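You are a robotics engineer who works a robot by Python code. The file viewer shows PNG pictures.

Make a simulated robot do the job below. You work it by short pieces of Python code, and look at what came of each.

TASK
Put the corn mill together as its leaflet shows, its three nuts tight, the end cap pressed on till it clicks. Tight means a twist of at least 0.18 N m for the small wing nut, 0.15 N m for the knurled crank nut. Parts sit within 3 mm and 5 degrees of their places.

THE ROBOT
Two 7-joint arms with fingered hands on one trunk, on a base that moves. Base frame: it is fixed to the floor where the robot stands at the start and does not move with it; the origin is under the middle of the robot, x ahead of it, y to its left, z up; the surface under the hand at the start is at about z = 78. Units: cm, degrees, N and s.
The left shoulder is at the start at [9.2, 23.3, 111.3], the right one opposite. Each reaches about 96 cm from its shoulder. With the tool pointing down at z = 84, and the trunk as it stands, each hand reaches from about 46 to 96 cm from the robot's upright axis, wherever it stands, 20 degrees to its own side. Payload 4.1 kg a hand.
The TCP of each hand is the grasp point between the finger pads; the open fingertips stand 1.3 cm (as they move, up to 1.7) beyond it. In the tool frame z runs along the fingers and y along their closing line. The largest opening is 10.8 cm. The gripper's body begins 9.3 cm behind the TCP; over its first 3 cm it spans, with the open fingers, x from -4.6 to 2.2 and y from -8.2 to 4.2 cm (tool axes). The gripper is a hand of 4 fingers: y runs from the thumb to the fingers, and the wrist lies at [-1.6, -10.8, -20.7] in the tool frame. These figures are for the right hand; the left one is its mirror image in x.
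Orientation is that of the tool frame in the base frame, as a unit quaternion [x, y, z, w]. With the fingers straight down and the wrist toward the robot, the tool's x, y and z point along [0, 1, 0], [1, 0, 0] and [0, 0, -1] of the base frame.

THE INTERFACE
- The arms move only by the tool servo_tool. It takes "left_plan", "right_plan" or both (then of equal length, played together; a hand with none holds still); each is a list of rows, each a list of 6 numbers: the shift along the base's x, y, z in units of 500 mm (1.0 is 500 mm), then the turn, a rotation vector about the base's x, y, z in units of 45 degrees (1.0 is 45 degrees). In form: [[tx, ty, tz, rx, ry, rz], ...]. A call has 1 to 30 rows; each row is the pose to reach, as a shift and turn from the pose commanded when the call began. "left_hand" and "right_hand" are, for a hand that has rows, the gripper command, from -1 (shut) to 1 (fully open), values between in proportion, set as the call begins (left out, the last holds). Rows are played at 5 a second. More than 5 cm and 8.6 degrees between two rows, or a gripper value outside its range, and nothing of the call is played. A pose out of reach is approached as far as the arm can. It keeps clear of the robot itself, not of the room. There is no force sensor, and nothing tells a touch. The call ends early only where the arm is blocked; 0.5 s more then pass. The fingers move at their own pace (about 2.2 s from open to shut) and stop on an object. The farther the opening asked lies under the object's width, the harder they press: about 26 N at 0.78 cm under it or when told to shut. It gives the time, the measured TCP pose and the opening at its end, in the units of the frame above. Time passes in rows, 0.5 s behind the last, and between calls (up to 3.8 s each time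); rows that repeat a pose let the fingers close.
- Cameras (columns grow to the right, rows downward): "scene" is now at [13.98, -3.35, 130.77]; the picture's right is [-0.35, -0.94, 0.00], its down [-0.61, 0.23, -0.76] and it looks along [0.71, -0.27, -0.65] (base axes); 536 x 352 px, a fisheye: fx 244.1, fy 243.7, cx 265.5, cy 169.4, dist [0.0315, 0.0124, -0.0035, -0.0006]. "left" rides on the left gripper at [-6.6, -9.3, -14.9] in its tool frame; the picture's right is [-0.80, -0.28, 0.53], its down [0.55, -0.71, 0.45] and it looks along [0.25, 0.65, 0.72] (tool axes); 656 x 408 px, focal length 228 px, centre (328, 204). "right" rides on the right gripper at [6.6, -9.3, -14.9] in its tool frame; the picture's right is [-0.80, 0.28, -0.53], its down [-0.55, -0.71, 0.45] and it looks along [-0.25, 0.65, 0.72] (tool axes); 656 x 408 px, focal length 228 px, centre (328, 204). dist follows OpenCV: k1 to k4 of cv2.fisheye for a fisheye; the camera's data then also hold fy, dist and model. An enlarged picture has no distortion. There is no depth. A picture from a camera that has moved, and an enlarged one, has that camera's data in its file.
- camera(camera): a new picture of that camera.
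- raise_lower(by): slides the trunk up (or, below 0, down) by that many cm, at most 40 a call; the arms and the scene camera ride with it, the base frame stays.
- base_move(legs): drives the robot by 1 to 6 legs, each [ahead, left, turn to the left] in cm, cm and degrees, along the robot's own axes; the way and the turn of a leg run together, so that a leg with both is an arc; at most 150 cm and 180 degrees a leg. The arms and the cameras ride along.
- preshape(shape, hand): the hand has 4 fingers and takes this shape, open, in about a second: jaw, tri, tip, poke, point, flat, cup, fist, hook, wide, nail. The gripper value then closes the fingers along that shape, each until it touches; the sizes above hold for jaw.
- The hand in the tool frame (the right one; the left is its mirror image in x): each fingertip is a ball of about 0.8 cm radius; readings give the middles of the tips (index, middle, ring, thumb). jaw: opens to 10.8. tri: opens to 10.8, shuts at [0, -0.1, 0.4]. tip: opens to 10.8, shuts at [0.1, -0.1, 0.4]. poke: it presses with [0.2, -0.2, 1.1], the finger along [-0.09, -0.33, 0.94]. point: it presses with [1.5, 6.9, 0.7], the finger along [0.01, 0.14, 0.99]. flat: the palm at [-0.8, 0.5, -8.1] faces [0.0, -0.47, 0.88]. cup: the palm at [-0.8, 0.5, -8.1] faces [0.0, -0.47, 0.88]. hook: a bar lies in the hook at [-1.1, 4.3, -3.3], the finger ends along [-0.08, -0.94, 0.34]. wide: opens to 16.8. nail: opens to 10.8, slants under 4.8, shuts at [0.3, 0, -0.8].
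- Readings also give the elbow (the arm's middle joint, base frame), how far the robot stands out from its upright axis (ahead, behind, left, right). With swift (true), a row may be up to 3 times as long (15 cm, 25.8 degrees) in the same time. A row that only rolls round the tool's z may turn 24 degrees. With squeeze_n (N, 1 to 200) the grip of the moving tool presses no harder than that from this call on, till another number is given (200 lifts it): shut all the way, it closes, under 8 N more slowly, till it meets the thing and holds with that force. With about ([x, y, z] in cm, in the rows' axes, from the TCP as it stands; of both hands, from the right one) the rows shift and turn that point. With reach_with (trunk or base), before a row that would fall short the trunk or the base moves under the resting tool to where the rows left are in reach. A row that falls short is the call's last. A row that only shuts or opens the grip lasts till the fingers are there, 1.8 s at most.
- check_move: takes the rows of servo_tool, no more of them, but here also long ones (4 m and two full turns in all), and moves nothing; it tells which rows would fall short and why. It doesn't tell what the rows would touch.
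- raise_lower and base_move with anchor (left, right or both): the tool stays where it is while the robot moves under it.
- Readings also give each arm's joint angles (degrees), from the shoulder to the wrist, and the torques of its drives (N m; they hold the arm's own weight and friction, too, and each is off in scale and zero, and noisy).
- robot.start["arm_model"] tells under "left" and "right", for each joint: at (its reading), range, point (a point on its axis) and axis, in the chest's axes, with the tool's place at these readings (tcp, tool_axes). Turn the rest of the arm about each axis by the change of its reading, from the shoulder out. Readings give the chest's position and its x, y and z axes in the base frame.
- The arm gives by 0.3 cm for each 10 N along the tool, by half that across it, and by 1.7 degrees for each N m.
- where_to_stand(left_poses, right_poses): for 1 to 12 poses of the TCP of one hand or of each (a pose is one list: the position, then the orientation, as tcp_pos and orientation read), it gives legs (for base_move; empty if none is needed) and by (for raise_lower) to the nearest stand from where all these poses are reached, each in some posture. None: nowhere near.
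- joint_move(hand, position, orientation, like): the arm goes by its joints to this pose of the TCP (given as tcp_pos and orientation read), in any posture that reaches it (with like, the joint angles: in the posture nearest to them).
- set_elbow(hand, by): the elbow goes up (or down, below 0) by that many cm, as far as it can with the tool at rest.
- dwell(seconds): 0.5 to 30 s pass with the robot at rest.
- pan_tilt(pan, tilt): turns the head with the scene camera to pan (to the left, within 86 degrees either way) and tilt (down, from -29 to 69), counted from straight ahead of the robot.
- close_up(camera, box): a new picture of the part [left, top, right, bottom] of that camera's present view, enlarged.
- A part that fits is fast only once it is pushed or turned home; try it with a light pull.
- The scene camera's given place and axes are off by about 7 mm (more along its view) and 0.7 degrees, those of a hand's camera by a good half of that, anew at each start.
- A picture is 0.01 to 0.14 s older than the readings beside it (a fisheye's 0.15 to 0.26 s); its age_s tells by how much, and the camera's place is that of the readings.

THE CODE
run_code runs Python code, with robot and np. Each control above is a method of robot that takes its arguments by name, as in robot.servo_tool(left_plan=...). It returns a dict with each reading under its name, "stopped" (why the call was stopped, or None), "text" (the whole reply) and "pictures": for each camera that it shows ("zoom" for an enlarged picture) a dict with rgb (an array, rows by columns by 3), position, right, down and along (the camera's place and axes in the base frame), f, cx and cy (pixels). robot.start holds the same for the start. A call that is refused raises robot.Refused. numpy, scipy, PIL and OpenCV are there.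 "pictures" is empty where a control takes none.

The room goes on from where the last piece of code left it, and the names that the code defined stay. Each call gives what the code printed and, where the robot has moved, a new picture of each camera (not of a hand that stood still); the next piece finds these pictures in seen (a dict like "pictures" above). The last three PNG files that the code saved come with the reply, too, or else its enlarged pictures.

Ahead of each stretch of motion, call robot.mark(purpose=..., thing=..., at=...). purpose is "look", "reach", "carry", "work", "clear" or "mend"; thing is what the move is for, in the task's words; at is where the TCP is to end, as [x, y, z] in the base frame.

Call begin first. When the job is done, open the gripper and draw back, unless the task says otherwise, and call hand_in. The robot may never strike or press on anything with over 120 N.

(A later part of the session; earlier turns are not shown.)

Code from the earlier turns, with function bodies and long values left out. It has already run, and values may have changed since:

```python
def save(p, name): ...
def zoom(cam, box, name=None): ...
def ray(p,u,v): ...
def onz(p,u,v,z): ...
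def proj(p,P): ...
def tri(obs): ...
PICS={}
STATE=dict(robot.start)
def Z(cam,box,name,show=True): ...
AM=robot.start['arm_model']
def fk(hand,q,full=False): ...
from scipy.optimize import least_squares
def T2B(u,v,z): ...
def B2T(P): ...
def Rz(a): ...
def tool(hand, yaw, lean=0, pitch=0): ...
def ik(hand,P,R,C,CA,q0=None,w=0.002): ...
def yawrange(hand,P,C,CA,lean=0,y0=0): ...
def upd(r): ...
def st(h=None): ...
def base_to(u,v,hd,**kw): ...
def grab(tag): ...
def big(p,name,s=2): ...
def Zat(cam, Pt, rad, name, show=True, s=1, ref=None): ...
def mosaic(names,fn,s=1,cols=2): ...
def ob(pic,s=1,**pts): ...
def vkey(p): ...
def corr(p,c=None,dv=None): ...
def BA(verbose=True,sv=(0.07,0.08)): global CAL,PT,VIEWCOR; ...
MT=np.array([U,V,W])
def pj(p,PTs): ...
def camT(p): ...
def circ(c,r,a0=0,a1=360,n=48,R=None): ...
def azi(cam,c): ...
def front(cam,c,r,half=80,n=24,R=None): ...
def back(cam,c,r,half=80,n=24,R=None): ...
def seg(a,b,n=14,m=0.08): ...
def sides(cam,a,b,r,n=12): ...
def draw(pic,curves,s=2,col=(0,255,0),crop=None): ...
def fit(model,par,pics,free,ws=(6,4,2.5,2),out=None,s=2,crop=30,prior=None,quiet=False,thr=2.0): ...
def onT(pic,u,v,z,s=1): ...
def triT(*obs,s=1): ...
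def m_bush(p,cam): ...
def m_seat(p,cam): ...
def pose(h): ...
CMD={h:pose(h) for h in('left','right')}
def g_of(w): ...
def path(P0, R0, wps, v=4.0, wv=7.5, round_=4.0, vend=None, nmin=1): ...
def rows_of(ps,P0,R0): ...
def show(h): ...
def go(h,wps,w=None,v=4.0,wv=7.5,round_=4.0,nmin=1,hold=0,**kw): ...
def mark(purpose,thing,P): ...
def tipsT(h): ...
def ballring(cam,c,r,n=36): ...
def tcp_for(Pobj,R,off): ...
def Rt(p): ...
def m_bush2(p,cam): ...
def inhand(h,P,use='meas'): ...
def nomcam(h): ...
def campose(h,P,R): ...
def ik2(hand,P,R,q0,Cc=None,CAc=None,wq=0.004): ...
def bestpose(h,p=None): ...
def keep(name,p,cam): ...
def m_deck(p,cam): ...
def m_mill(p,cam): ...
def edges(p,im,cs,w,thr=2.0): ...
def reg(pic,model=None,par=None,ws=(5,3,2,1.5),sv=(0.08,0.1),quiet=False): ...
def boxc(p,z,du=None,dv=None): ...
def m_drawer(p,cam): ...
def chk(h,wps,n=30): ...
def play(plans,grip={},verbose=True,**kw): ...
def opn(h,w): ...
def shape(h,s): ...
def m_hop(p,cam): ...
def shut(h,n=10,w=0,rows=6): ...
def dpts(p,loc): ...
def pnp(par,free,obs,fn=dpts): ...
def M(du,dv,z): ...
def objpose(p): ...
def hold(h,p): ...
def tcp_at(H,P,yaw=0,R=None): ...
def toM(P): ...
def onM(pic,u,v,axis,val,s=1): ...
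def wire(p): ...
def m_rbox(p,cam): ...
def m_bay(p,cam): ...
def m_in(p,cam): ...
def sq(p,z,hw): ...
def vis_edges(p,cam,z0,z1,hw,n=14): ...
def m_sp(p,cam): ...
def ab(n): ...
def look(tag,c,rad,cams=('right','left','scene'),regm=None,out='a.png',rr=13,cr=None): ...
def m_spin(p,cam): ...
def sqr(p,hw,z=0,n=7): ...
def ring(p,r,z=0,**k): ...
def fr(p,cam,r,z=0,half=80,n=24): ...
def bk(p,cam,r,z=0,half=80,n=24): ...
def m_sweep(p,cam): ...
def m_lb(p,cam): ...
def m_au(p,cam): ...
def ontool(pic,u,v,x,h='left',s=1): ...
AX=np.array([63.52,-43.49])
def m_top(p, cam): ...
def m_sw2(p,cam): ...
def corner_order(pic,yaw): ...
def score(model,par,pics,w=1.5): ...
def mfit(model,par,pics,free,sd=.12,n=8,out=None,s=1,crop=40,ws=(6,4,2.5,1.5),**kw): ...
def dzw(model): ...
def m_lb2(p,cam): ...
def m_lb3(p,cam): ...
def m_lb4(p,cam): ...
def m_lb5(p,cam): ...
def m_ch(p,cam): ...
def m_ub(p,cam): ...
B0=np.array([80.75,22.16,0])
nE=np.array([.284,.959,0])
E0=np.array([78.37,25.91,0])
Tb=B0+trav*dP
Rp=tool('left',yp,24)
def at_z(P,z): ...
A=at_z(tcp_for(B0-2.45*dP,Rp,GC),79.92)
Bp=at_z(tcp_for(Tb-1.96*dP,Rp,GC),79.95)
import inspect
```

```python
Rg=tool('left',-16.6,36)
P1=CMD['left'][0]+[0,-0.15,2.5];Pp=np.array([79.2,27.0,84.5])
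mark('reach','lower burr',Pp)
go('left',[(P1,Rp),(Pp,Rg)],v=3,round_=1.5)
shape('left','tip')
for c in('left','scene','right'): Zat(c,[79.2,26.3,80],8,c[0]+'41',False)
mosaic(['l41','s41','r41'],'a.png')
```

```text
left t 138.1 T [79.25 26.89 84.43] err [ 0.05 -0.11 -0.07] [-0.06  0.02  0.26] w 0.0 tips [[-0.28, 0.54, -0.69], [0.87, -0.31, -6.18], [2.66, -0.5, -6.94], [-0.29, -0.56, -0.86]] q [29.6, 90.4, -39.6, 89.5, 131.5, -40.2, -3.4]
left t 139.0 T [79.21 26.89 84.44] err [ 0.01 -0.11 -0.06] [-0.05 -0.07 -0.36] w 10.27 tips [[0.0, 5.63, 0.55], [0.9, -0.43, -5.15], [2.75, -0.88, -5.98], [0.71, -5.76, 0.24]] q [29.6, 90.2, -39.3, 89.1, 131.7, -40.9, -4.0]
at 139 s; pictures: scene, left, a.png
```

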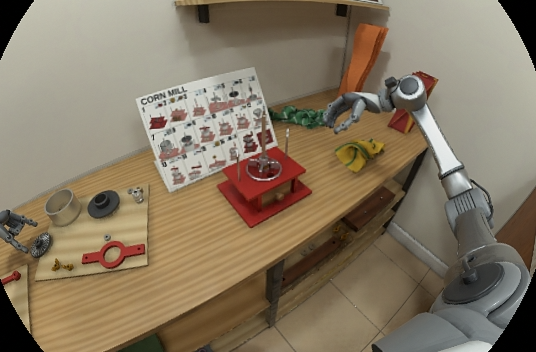

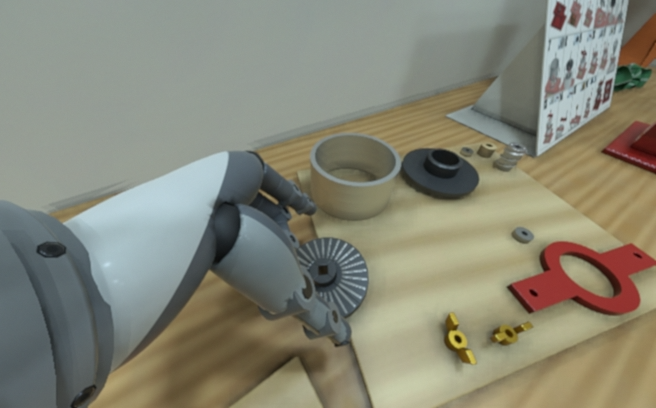

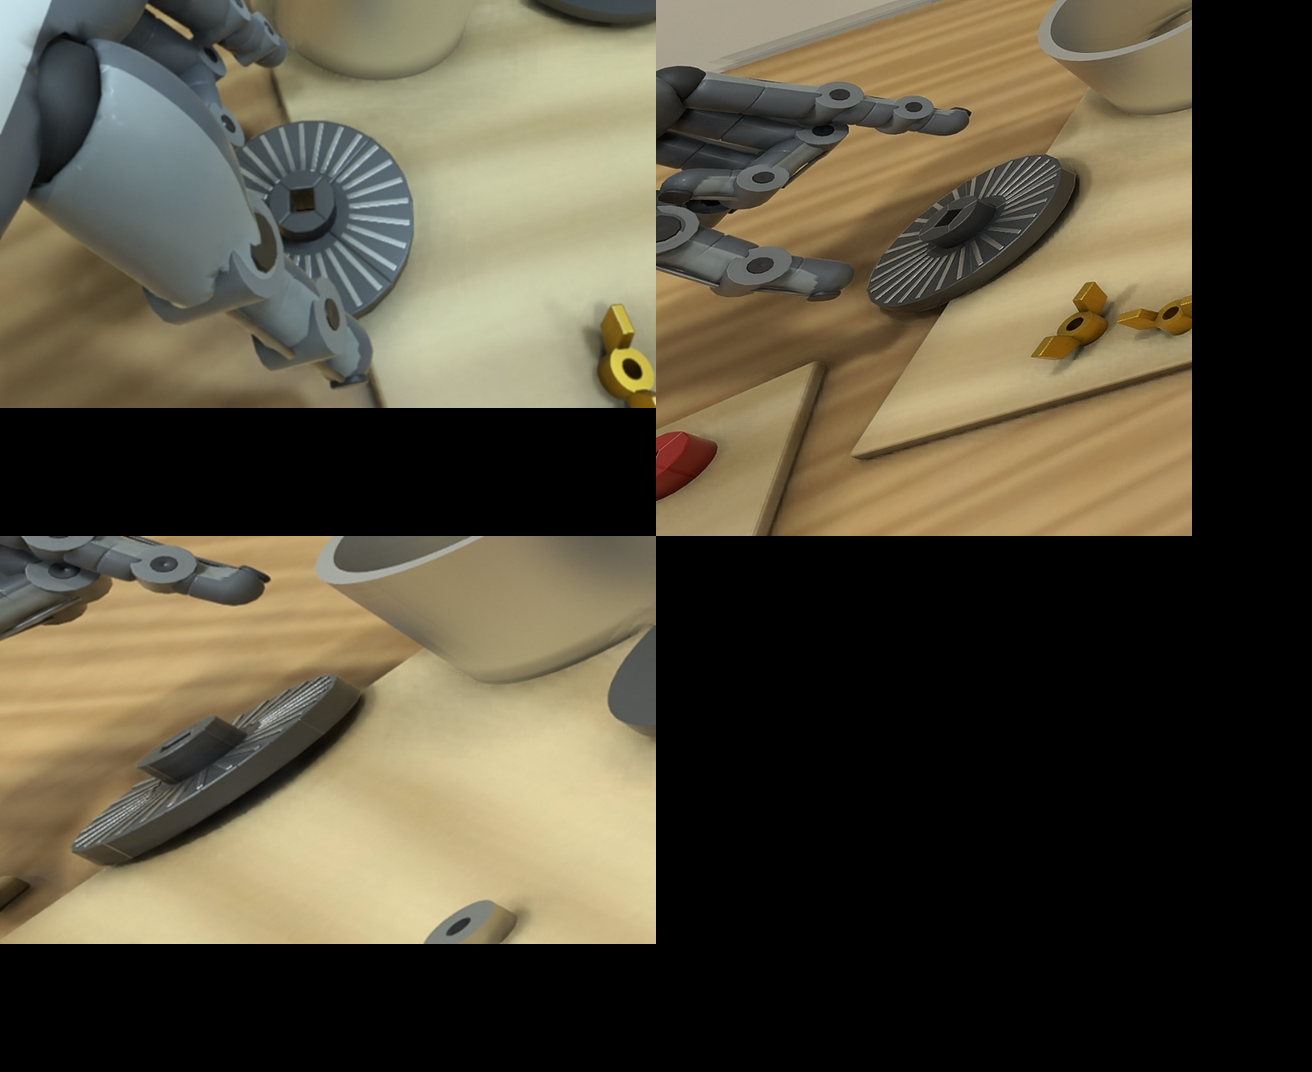

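```python
for c in('left','scene','right'): Zat(c,[79.2,26.5,79.6],5.5,c[0]+'41b',False)
def m_lb6(p,cam):
    cl=Rt(p).T@(cam-[p['u'],p['v'],p['z']]);cl=p['_c'].setdefault(tuple(cam.round(1)),cl);el=cl[2]/np.linalg.norm(cl)
    o=[ring(p,4.37,-1.1,n=72),fr(p,cam,4.37,-1.96,65,24),ring(p,1.29,n=30)]
    if el>.3: o+=sqr(p,.48)
    return o
p=dict(u=79.3,v=26.8,z=80.35,a=-9.5,b=2.8,yaw=-20,_c={})
lb=mfit(m_lb6,p,['l41b','s41b','r41b'],['u','v','z','a','b','yaw'],out='a.png',s=2,ws=(10,6,4,2.5,1.5),sd=.15)
print(tipsT('left'))
```

```text
{'u': 79.35, 'v': 26.56, 'z': 80.58, 'a': -10.44, 'b': 2.51, 'yaw': -34.15} scores [0.33, 0.27, 0.27, 0.26]
[[84.5  24.94 84.  ]
 [79.89 30.61 88.08]
 [80.03 32.64 87.66]
 [73.82 28.98 83.82]]
at 139 s; pictures: a.png
```

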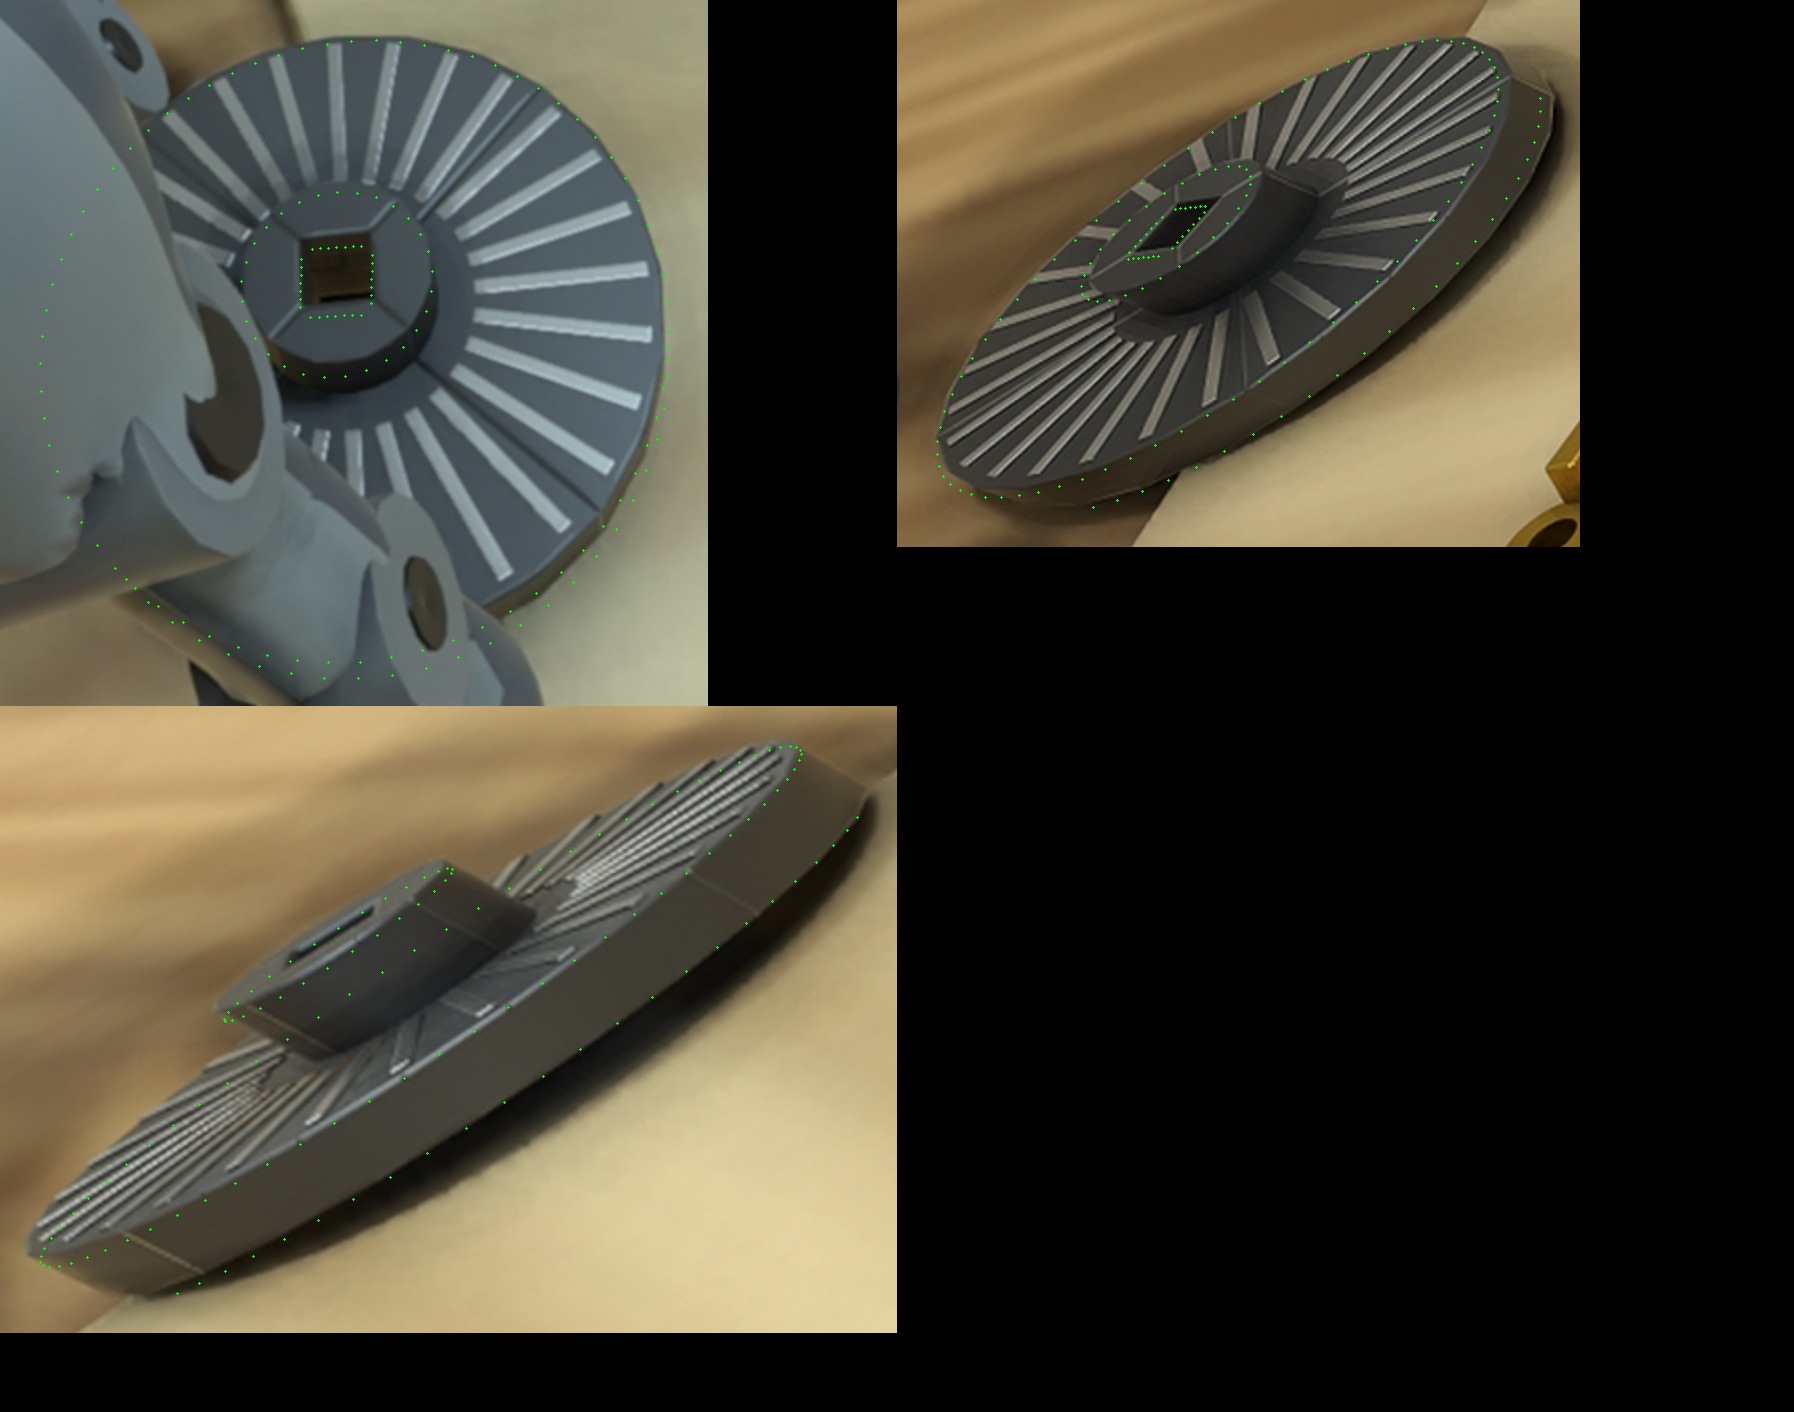

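```python
def m_lb7(p,cam):
    cl=Rt(p).T@(cam-[p['u'],p['v'],p['z']]);cl=p['_c'].setdefault(tuple(cam.round(1)),cl);el=cl[2]/np.linalg.norm(cl)
    if cam[0]>55 and cam[1]>20:
        a0=p.get('a0',-110);a1=p.get('a1',80)
        return [ring(p,p['R'],0,n=50,a0=a0,a1=a1),ring(p,1.29,p['h'],n=30,a0=a0-30,a1=a1+20)]+sqr(p,.48,p['h'])
    o=[ring(p,p['R'],0,n=72),fr(p,cam,p['R'],-p['t'],65,24),ring(p,1.29,p['h'],n=30)]
    return o
p=dict(u=79.3,v=26.4,z=79.5,a=-10,b=2.8,yaw=-34,R=4.37,h=1.2,t=.86,_c={})
l1=mfit(m_lb7,p,['l41b','s41b'],['u','v','z','a','b','yaw','h','t'],out='a.png',s=2,ws=(10,6,4,2.5,1.5),sd=.12,n=12)
l2=mfit(m_lb7,l1,['l41b'],['u','v','z','a','b','yaw','h'],ws=(6,4,2.5,1.5),sd=.08,n=6)
big(PICS['l41'],'b.png',2)
```

```text
{'u': 79.46, 'v': 26.28, 'z': 79.45, 'a': -8.94, 'b': 2.57, 'yaw': -30.01, 'h': 1.13, 't': 0.88} scores [0.69, 0.68, 0.68, 0.68]
{'u': 79.44, 'v': 26.31, 'z': 79.55, 'a': -8.56, 'b': 2.81, 'yaw': -29.81, 'h': 1.1} scores [0.7, 0.7, 0.7, 0.7]
at 139 s; pictures: a.png, b.png
```

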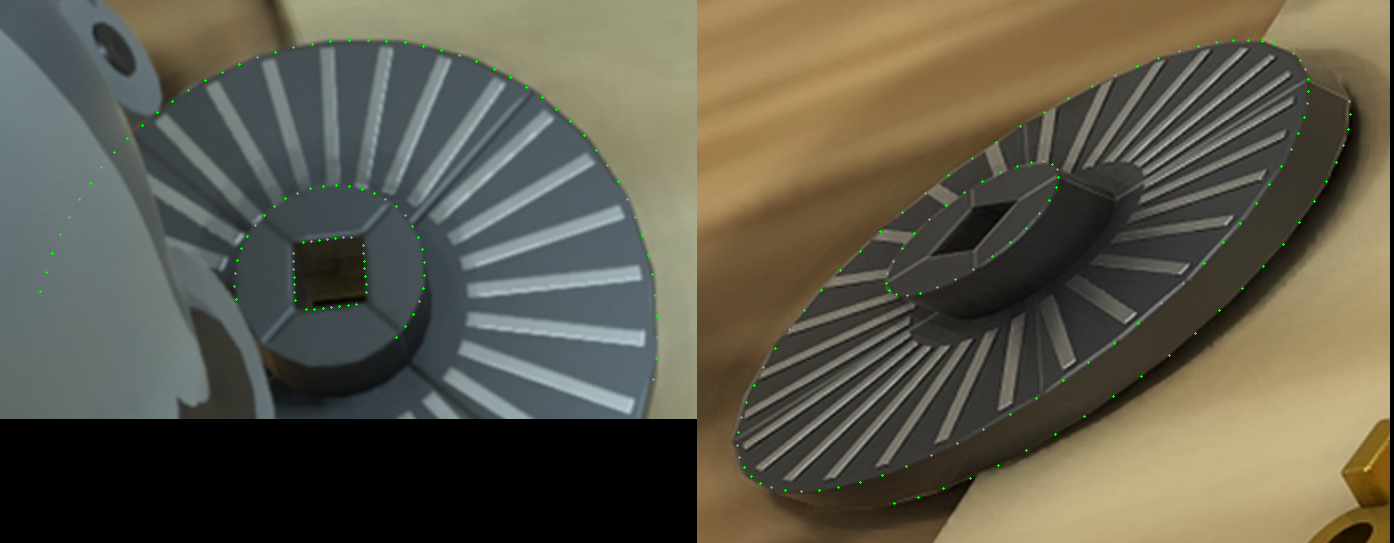

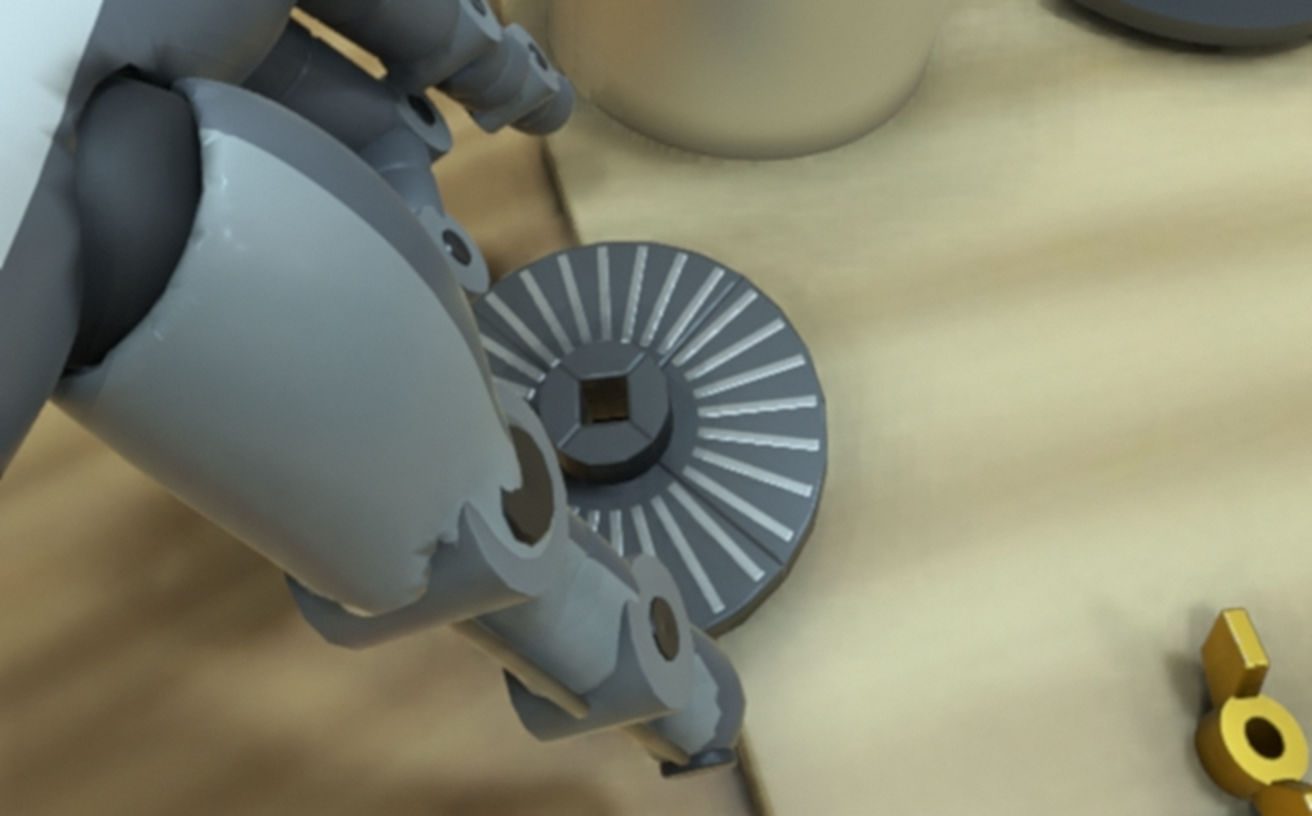

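```python
E=[onT('l41',u,v,78.55,2) for u,v in((552,150),(581,243),(745,735),(774,812))];print(np.array(E))
print([(e[:2]-E0[:2])@nE[:2] for e in E])
Cm=dpts(l1,[[0,0,-.44]])[0];print(Cm,(Cm[:2]-E0[:2])@nE[:2])
print(STATE['left_fingertips'])
Zat('right',tipsT('left')[0],2.5,'r41i',False);Zat('right',tipsT('left')[3],2.5,'r41t',False);Zat('scene',tipsT('left')[0],2.5,'s41i',False);Zat('scene',tipsT('left')[3],2.5,'s41t',False)
T=tipsT('left');ims=[]
for n,k in(('r41i',0),('r41t',3),('s41i',0),('s41t',3)):
    c=camT(corr(n));ims.append(draw(n,[ballring(c,T[k],.8),seg(T[k],T[k]+[0,0,-1.5],16,0),seg(T[k],T[k]-np.r_[nE[:2],0]*1.5,16,0)],1))
mosaic(ims,'a.png')
```

```text
[[87.   23.18 78.55]
 [84.13 24.09 78.55]
 [73.61 27.22 78.55]
 [72.41 27.52 78.55]]
[np.float64(-0.1659609680234603), np.float64(-0.11100730633260598), np.float64(-0.09293142607121678), np.float64(-0.14569471553645802)]
[79.44 26.21 79.01] 0.5964905050553085
[[0.0, 5.63, 0.55], [0.9, -0.43, -5.15], [2.75, -0.88, -5.98], [0.71, -5.76, 0.24]]
Traceback (most recent call last):
  File "code108", line 5, in <module>
    Zat('right',tipsT('left')[0],2.5,'r41i',False);Zat('right',tipsT('left')[3],2.5,'r41t',False);Zat('scene',tipsT('left')[0],2.5,'s41i',False);Zat('scene',tipsT('left')[3],2.5,'s41t',False)
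                                                   ~~~^^^^^^^^^^^^^^^^^^^^^^^^^^^^^^^^^^^^^^^^^^^
  File "code11", line 9, in Zat
    q=Z(cam,box,name,False)
  File "code4", line 9, in Z
    r=robot.close_up(camera=cam,box=[int(round(x)) for x in box]); p=keep(name,r['pictures']['zoom'],cam)
Refused: -4 is not a number from 0 to 656
at 139 s; pictures: 440_zoom.png
```

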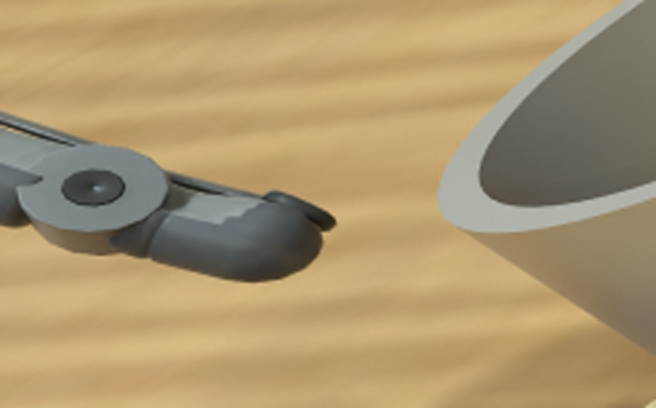

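```python
ti=np.array([0.0,4.9,0.52]);tt=np.array([0.62,-5.0,0.26]);GPw=(ti+tt)/2
def f(x):
    R=MT@tool('left',x[0],36,x[1]);d=R@(ti-tt);return [np.degrees(np.arctan2(d[1],d[0]))+16.6,d[2]*5]
x=least_squares(f,[-13,0]).x;print(x)
Rg=tool('left',x[0],36,x[1])
Gc=Cm+np.r_[nE[:2],0]*0.33;Gc[2]=79.0
Pg=tcp_for(Gc,Rg,GPw);print(Gc,Pg)
mark('reach','lower burr',Pg)
go('left',[(Pg+[0,0,2.0],Rg),(Pg,Rg)],v=1.6,round_=1.0)
print(tipsT('left'))
for c in('left','scene','right'): Zat(c,[79.4,26.3,79.5],7,c[0]+'42',False)
mosaic(['l42','s42','r42'],'a.png')
```

```text
[-12.82  -0.89]
[79.54 26.53 79.  ] [79.59 26.5  79.5 ]
left t 140.5 T [79.57 26.49 79.42] err [-0.02 -0.   -0.08] [-0.06 -0.09 -0.28] w 10.32 tips [[0.0, 5.63, 0.55], [0.9, -0.43, -5.15], [2.75, -0.88, -5.98], [0.76, -6.19, 0.24]] q [28.1, 86.9, -42.2, 89.5, 127.0, -34.7, -0.3]
[[84.97 24.91 78.9 ]
 [80.05 30.24 83.06]
 [80.05 32.28 82.65]
 [73.64 28.36 78.86]]
at 140 s; pictures: scene, left, a.png
```

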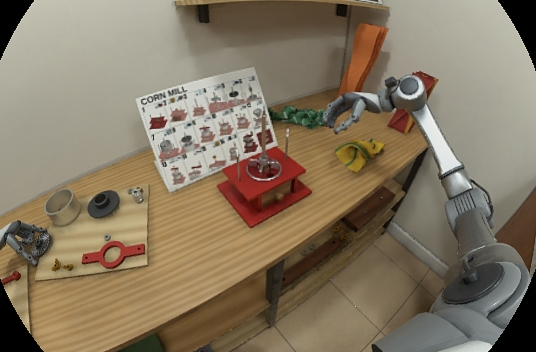

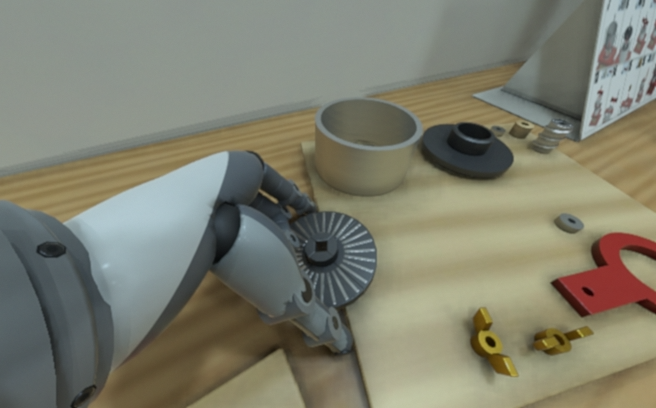

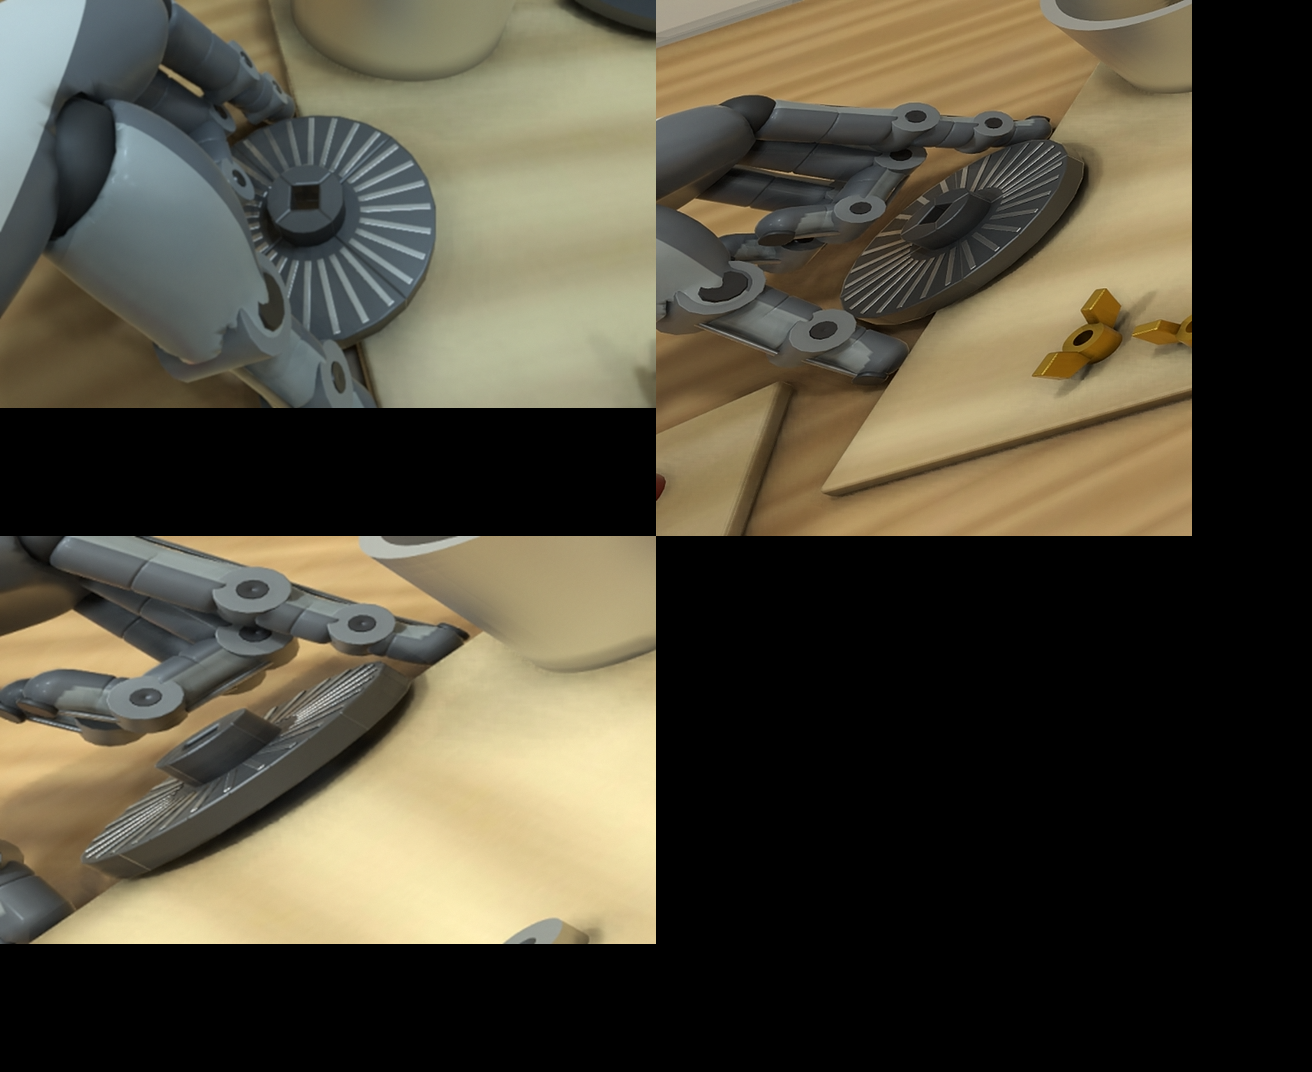

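```python
shut('left',22,rows=5)
print(tipsT('left'))
for c in('left','scene','right'): Zat(c,[79.4,26.3,79.5],7,c[0]+'43',False)
mosaic(['l43','s43','r43'],'a.png')
```

```text
left t 143.0 T [79.57 26.52 79.45] err [-0.02  0.02 -0.05] [ 0.15  0.11 -0.52] w 8.03 tips [[0.01, 4.75, 0.4], [0.86, -0.22, -6.3], [2.69, -0.44, -7.14], [0.61, -4.99, 0.28]] q [28.2, 86.9, -42.2, 89.3, 127.0, -35.1, -0.4]
[[84.13 25.2  79.03]
 [80.45 30.82 84.05]
 [80.68 32.79 83.67]
 [74.78 27.99 78.96]]
at 143 s; pictures: scene, left, a.png
```

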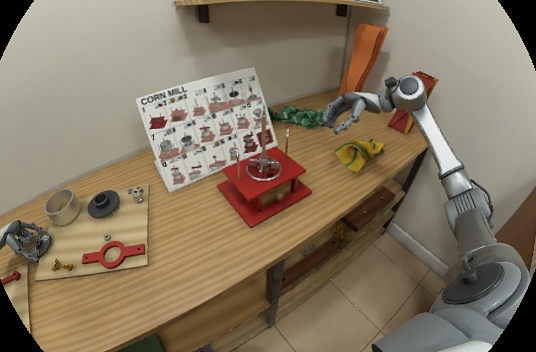

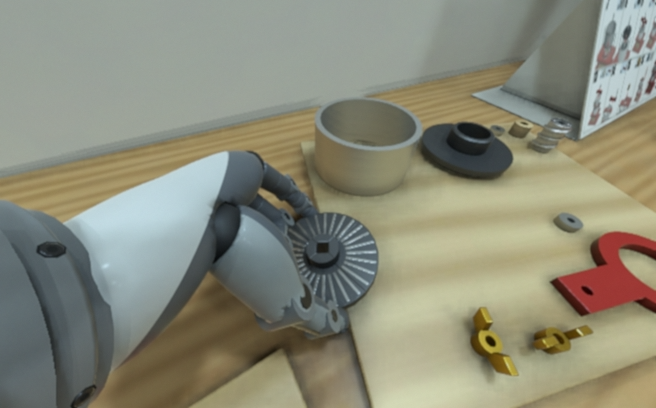

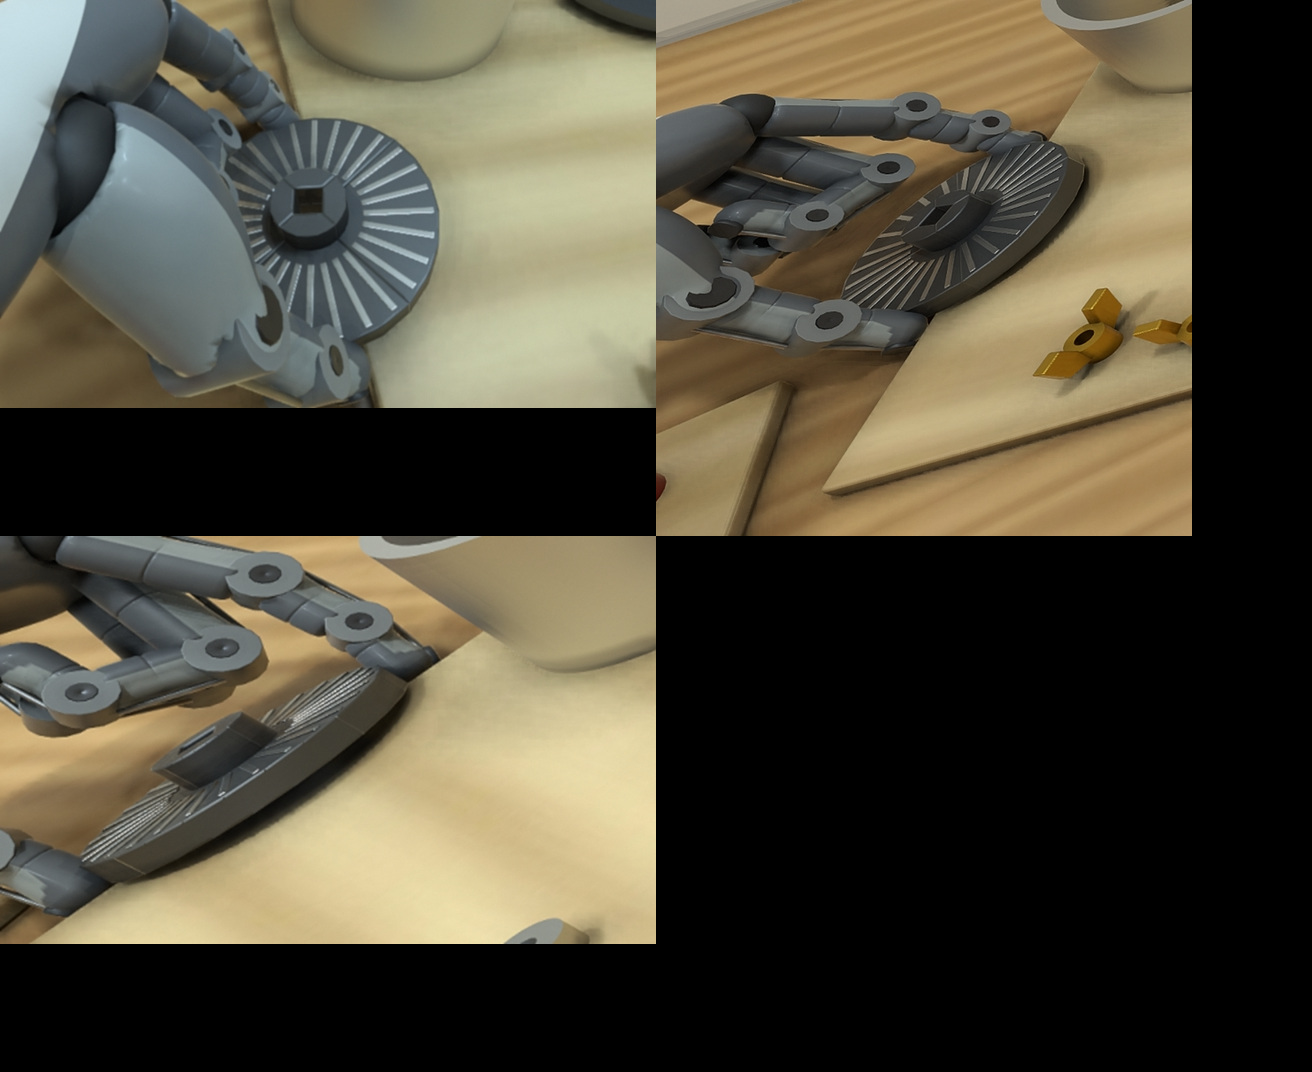

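```python
l3=mfit(m_lb7,dict(l1,_c={}),['l43','s43'],['u','v','z','a','b','yaw'],ws=(6,4,2.5,1.5),sd=.1,n=6)
H=hold('left',l3)
Pl,Rl=tcp_at(H,[l3['u']-.3,l3['v'],83.5],l3['yaw'])
mark('carry','lower burr',tcp_at(H,[AX[0],AX[1],108],-135)[0])
go('left',[(CMD['left'][0]+[0,0,1.2],None),(Pl,Rl)],v=1.2,wv=4,round_=.6)
c0=[l3['u']-.3,l3['v'],83.5]
for c in('left','scene','right'): Zat(c,c0,6,c[0]+'44',False)
l4=mfit(m_lb7,dict(l3,u=c0[0],z=83.5,a=0,b=0,_c={}),['l44','s44'],['u','v','z','a','b','yaw'],ws=(8,6,4,2.5,1.5),sd=.12,n=8)
mosaic([draw(n,m_lb7(l4,camT(corr(n))),1) for n in('l44','s44','r44')],'a.png')
```

```text
{'u': 79.32, 'v': 26.3, 'z': 79.4, 'a': -9.03, 'b': 2.59, 'yaw': -30.27} scores [0.67, 0.67, 0.67, 0.66]
left t 144.7 T [79.27 26.38 83.65] err [-0.01 -0.1   0.01] [-0.19  0.15  0.23] w 8.05 tips [[0.01, 4.75, 0.4], [0.92, -0.24, -6.24], [2.69, -0.44, -7.14], [0.61, -4.99, 0.28]] q [36.2, 94.5, -51.5, 100.3, 111.9, -29.8, 15.4]
{'u': 79.08, 'v': 26.15, 'z': 83.37, 'a': 1.93, 'b': -0.85, 'yaw': -29.85} scores [0.6, 0.6, 0.6, 0.6]
at 145 s; pictures: scene, left, a.png
```

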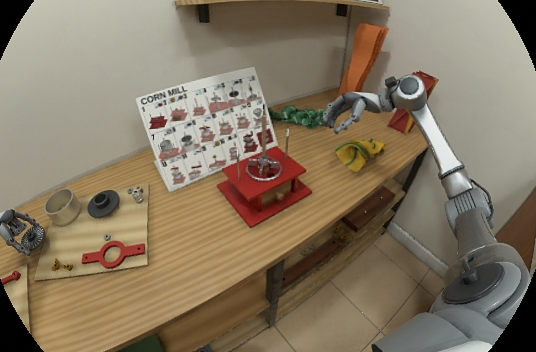

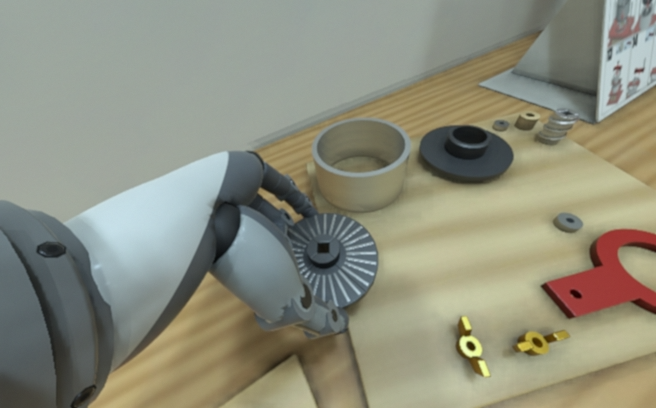

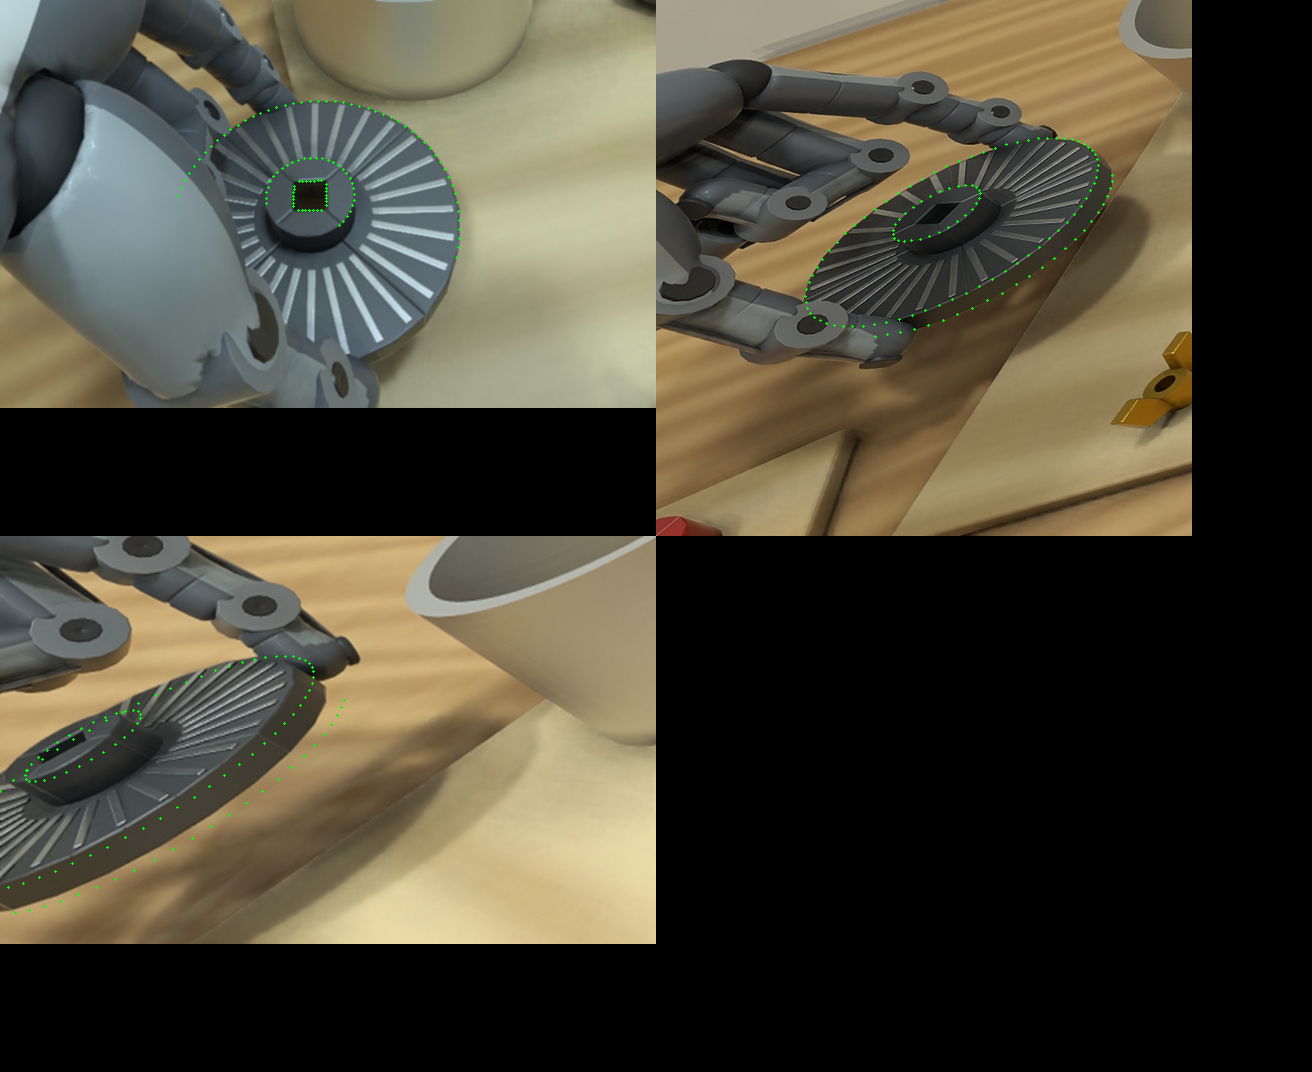

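```python
H=hold('left',l4)
def W(u,v,z,yaw): return tcp_at(H,[u,v,z],yaw)
wps=[W(77,22,92,-35),W(68,-8,106,-85),W(64.5,-34,110.5,-125),W(AX[0],AX[1],109.5,-135),W(AX[0],AX[1],107.8,-135)]
chk('left',wps+[W(AX[0],AX[1],91.3,-135)])
q=STATE['left_joint angles']
for P,R in wps+[W(AX[0],AX[1],91.3,-135)]:
    q,e=ik2('left',P,R,q);print(q.round(0),round(e,2))
print(AM['left']['range'])
```

```text
12 rows: left hand would fall short: row 9, 10, 11, 12 (row 9: the arm is stretched; short by 6.6 cm and 7.0 degrees; no clear posture reaches the last pose from here; it does with the base 7.1 cm ahead and -7.1 to the left; it does with the tool turned by [-23.0, -19.0, 0.0] degrees about the base axes; with reach_with the robot looks for a place from which the rows are in reach)
[ 42.  98. -47. 106. 116. -39.  17.] 0.0
[ 76.  67. -47. 104. 122. -70.  12.] 0.0
[ 99.  16. -45.  46. 121. -99. -21.] 0.02
[ 106.   -3.  -19.   21.   91. -104.  -36.] 3.59
[ 105.   -4.  -19.   21.   90. -104.  -37.] 3.36
[ 93.  -8. -29.  21.  90. -96. -45.] 2.48
[[-66.0, 170.0], [-23.0, 147.0], [-147.0, 147.0], [2.0, 144.0], [-164.0, 164.0], [-115.0, 115.0], [-172.0, 172.0]]
at 145 s; pictures: scene
```

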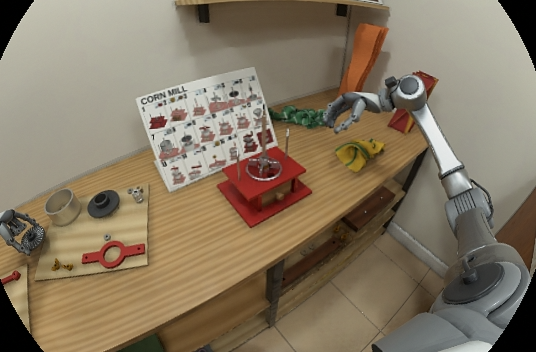

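```python
wps=[W(77,22,92,-32),W(68,-8,106,-38),W(64.5,-34,110.5,-43),W(AX[0],AX[1],109.5,-45),W(AX[0],AX[1],107.6,-45)]
w2=[W(AX[0],AX[1],101,-45),W(AX[0],AX[1],97,-75),W(AX[0],AX[1],91.3,-100)]
chk('left',wps+w2)
q=STATE['left_joint angles']
for P,R in wps+w2:
    q,e=ik2('left',P,R,q);print(q.round(0),round(e,2))
print(pose('right')[0],tipsT('right'))
```

```text
15 rows: every row is in reach
[ 42. 100. -48. 108. 113. -36.  23.] 0.0
[ 71.  76. -48. 131.  79. -62.  80.] 0.01
[ 92.  40. -59. 110.  70. -71.  93.] 0.0
[ 96.  27. -63.  97.  67. -68.  91.] 0.0
[ 94.  27. -64.  98.  65. -67.  92.] 0.0
[ 88.  26. -67. 100.  58. -65.  95.] 0.0
[ 82.  22. -59.  87.  81. -58.  46.] 0.01
[ 80.  11. -51.  65.  97. -70.   3.] 0.01
Traceback (most recent call last):
  File "code113", line 7, in <module>
    print(pose('right')[0],tipsT('right'))
          ~~~~^^^^^^^^^
  File "code16", line 3, in pose
    def pose(h): return B2T(STATE[h+'_tcp_pos']),Rot.from_quat(STATE[h+'_orientation']).as_matrix()
                        ~~~^^^^^^^^^^^^^^^^^^^^^
  File "code7", line 6, in B2T
    def B2T(P): P=np.array(P,float); return np.stack([P@U,P@V,P@W],-1)
                                                              ~^~
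ValueError: matmul: Input operand 1 does not have enough dimensions (has 0, gufunc core with signature (n?,k),(k,m?)->(n?,m?) requires 1)
at 145 s; pictures: scene
```

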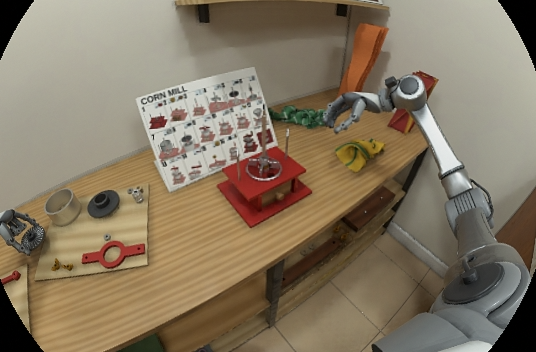

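```python
W=np.array([0,0,1.])
import types
def used(co): return set(co.co_names)|{n for c in co.co_consts if isinstance(c,types.CodeType) for n in used(c)}
G=globals();print(sorted({n for k,f_ in list(G.items()) if isinstance(f_,types.FunctionType) and f_.__globals__ is G for n in used(f_.__code__) if n in G and not isinstance(G[n],(types.FunctionType,types.ModuleType,type))}))
def HW(u,v,z,yaw): return tcp_at(H,[u,v,z],yaw)
print(pose('right')[0],tipsT('right'))
mark('carry','lower burr',wps[-1][0])
go('left',wps,v=3.6,round_=5)
look('45',[AX[0],AX[1],105.5],6,out=None)
mosaic(['r45','l45','s45'],'a.png')
```

```text
['AM', 'AX', 'CAL', 'CMD', 'DH', 'DU', 'DV', 'LOG', 'MT', 'OBS', 'PICS', 'PT', 'R_DOWN', 'STATE', 'TY', 'U', 'V', 'VIEWCOR', 'W', 'mill', 'robot', 'ti', 'tt', 'x']
[ 58.38 -62.76  96.96] [[ 60.79 -62.36  97.28]
 [ 60.58 -63.65  95.91]
 [ 60.25 -65.04  95.07]
 [ 56.13 -62.14  96.72]]
left t 150.3 T [ 63.73 -43.49 107.62] err [-0.08 -0.27 -0.24] [-0.29 -0.06  0.18] w 8.04 tips [[-0.14, 4.75, 0.52], [0.92, -0.24, -6.24], [2.69, -0.44, -7.14], [0.56, -4.9, 0.28]] q [93.0, 26.8, -62.4, 99.3, 64.1, -68.6, 92.5]
r45 [ 0.12  0.08  0.05  0.    0.01 -0.13] l45 [-0.08 -0.02 -0.09 -0.   -0.03  0.02] s45 [-0.22  0.02 -0.04 -0.    0.05 -0.01]
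at 150 s; pictures: scene, left, a.png
```

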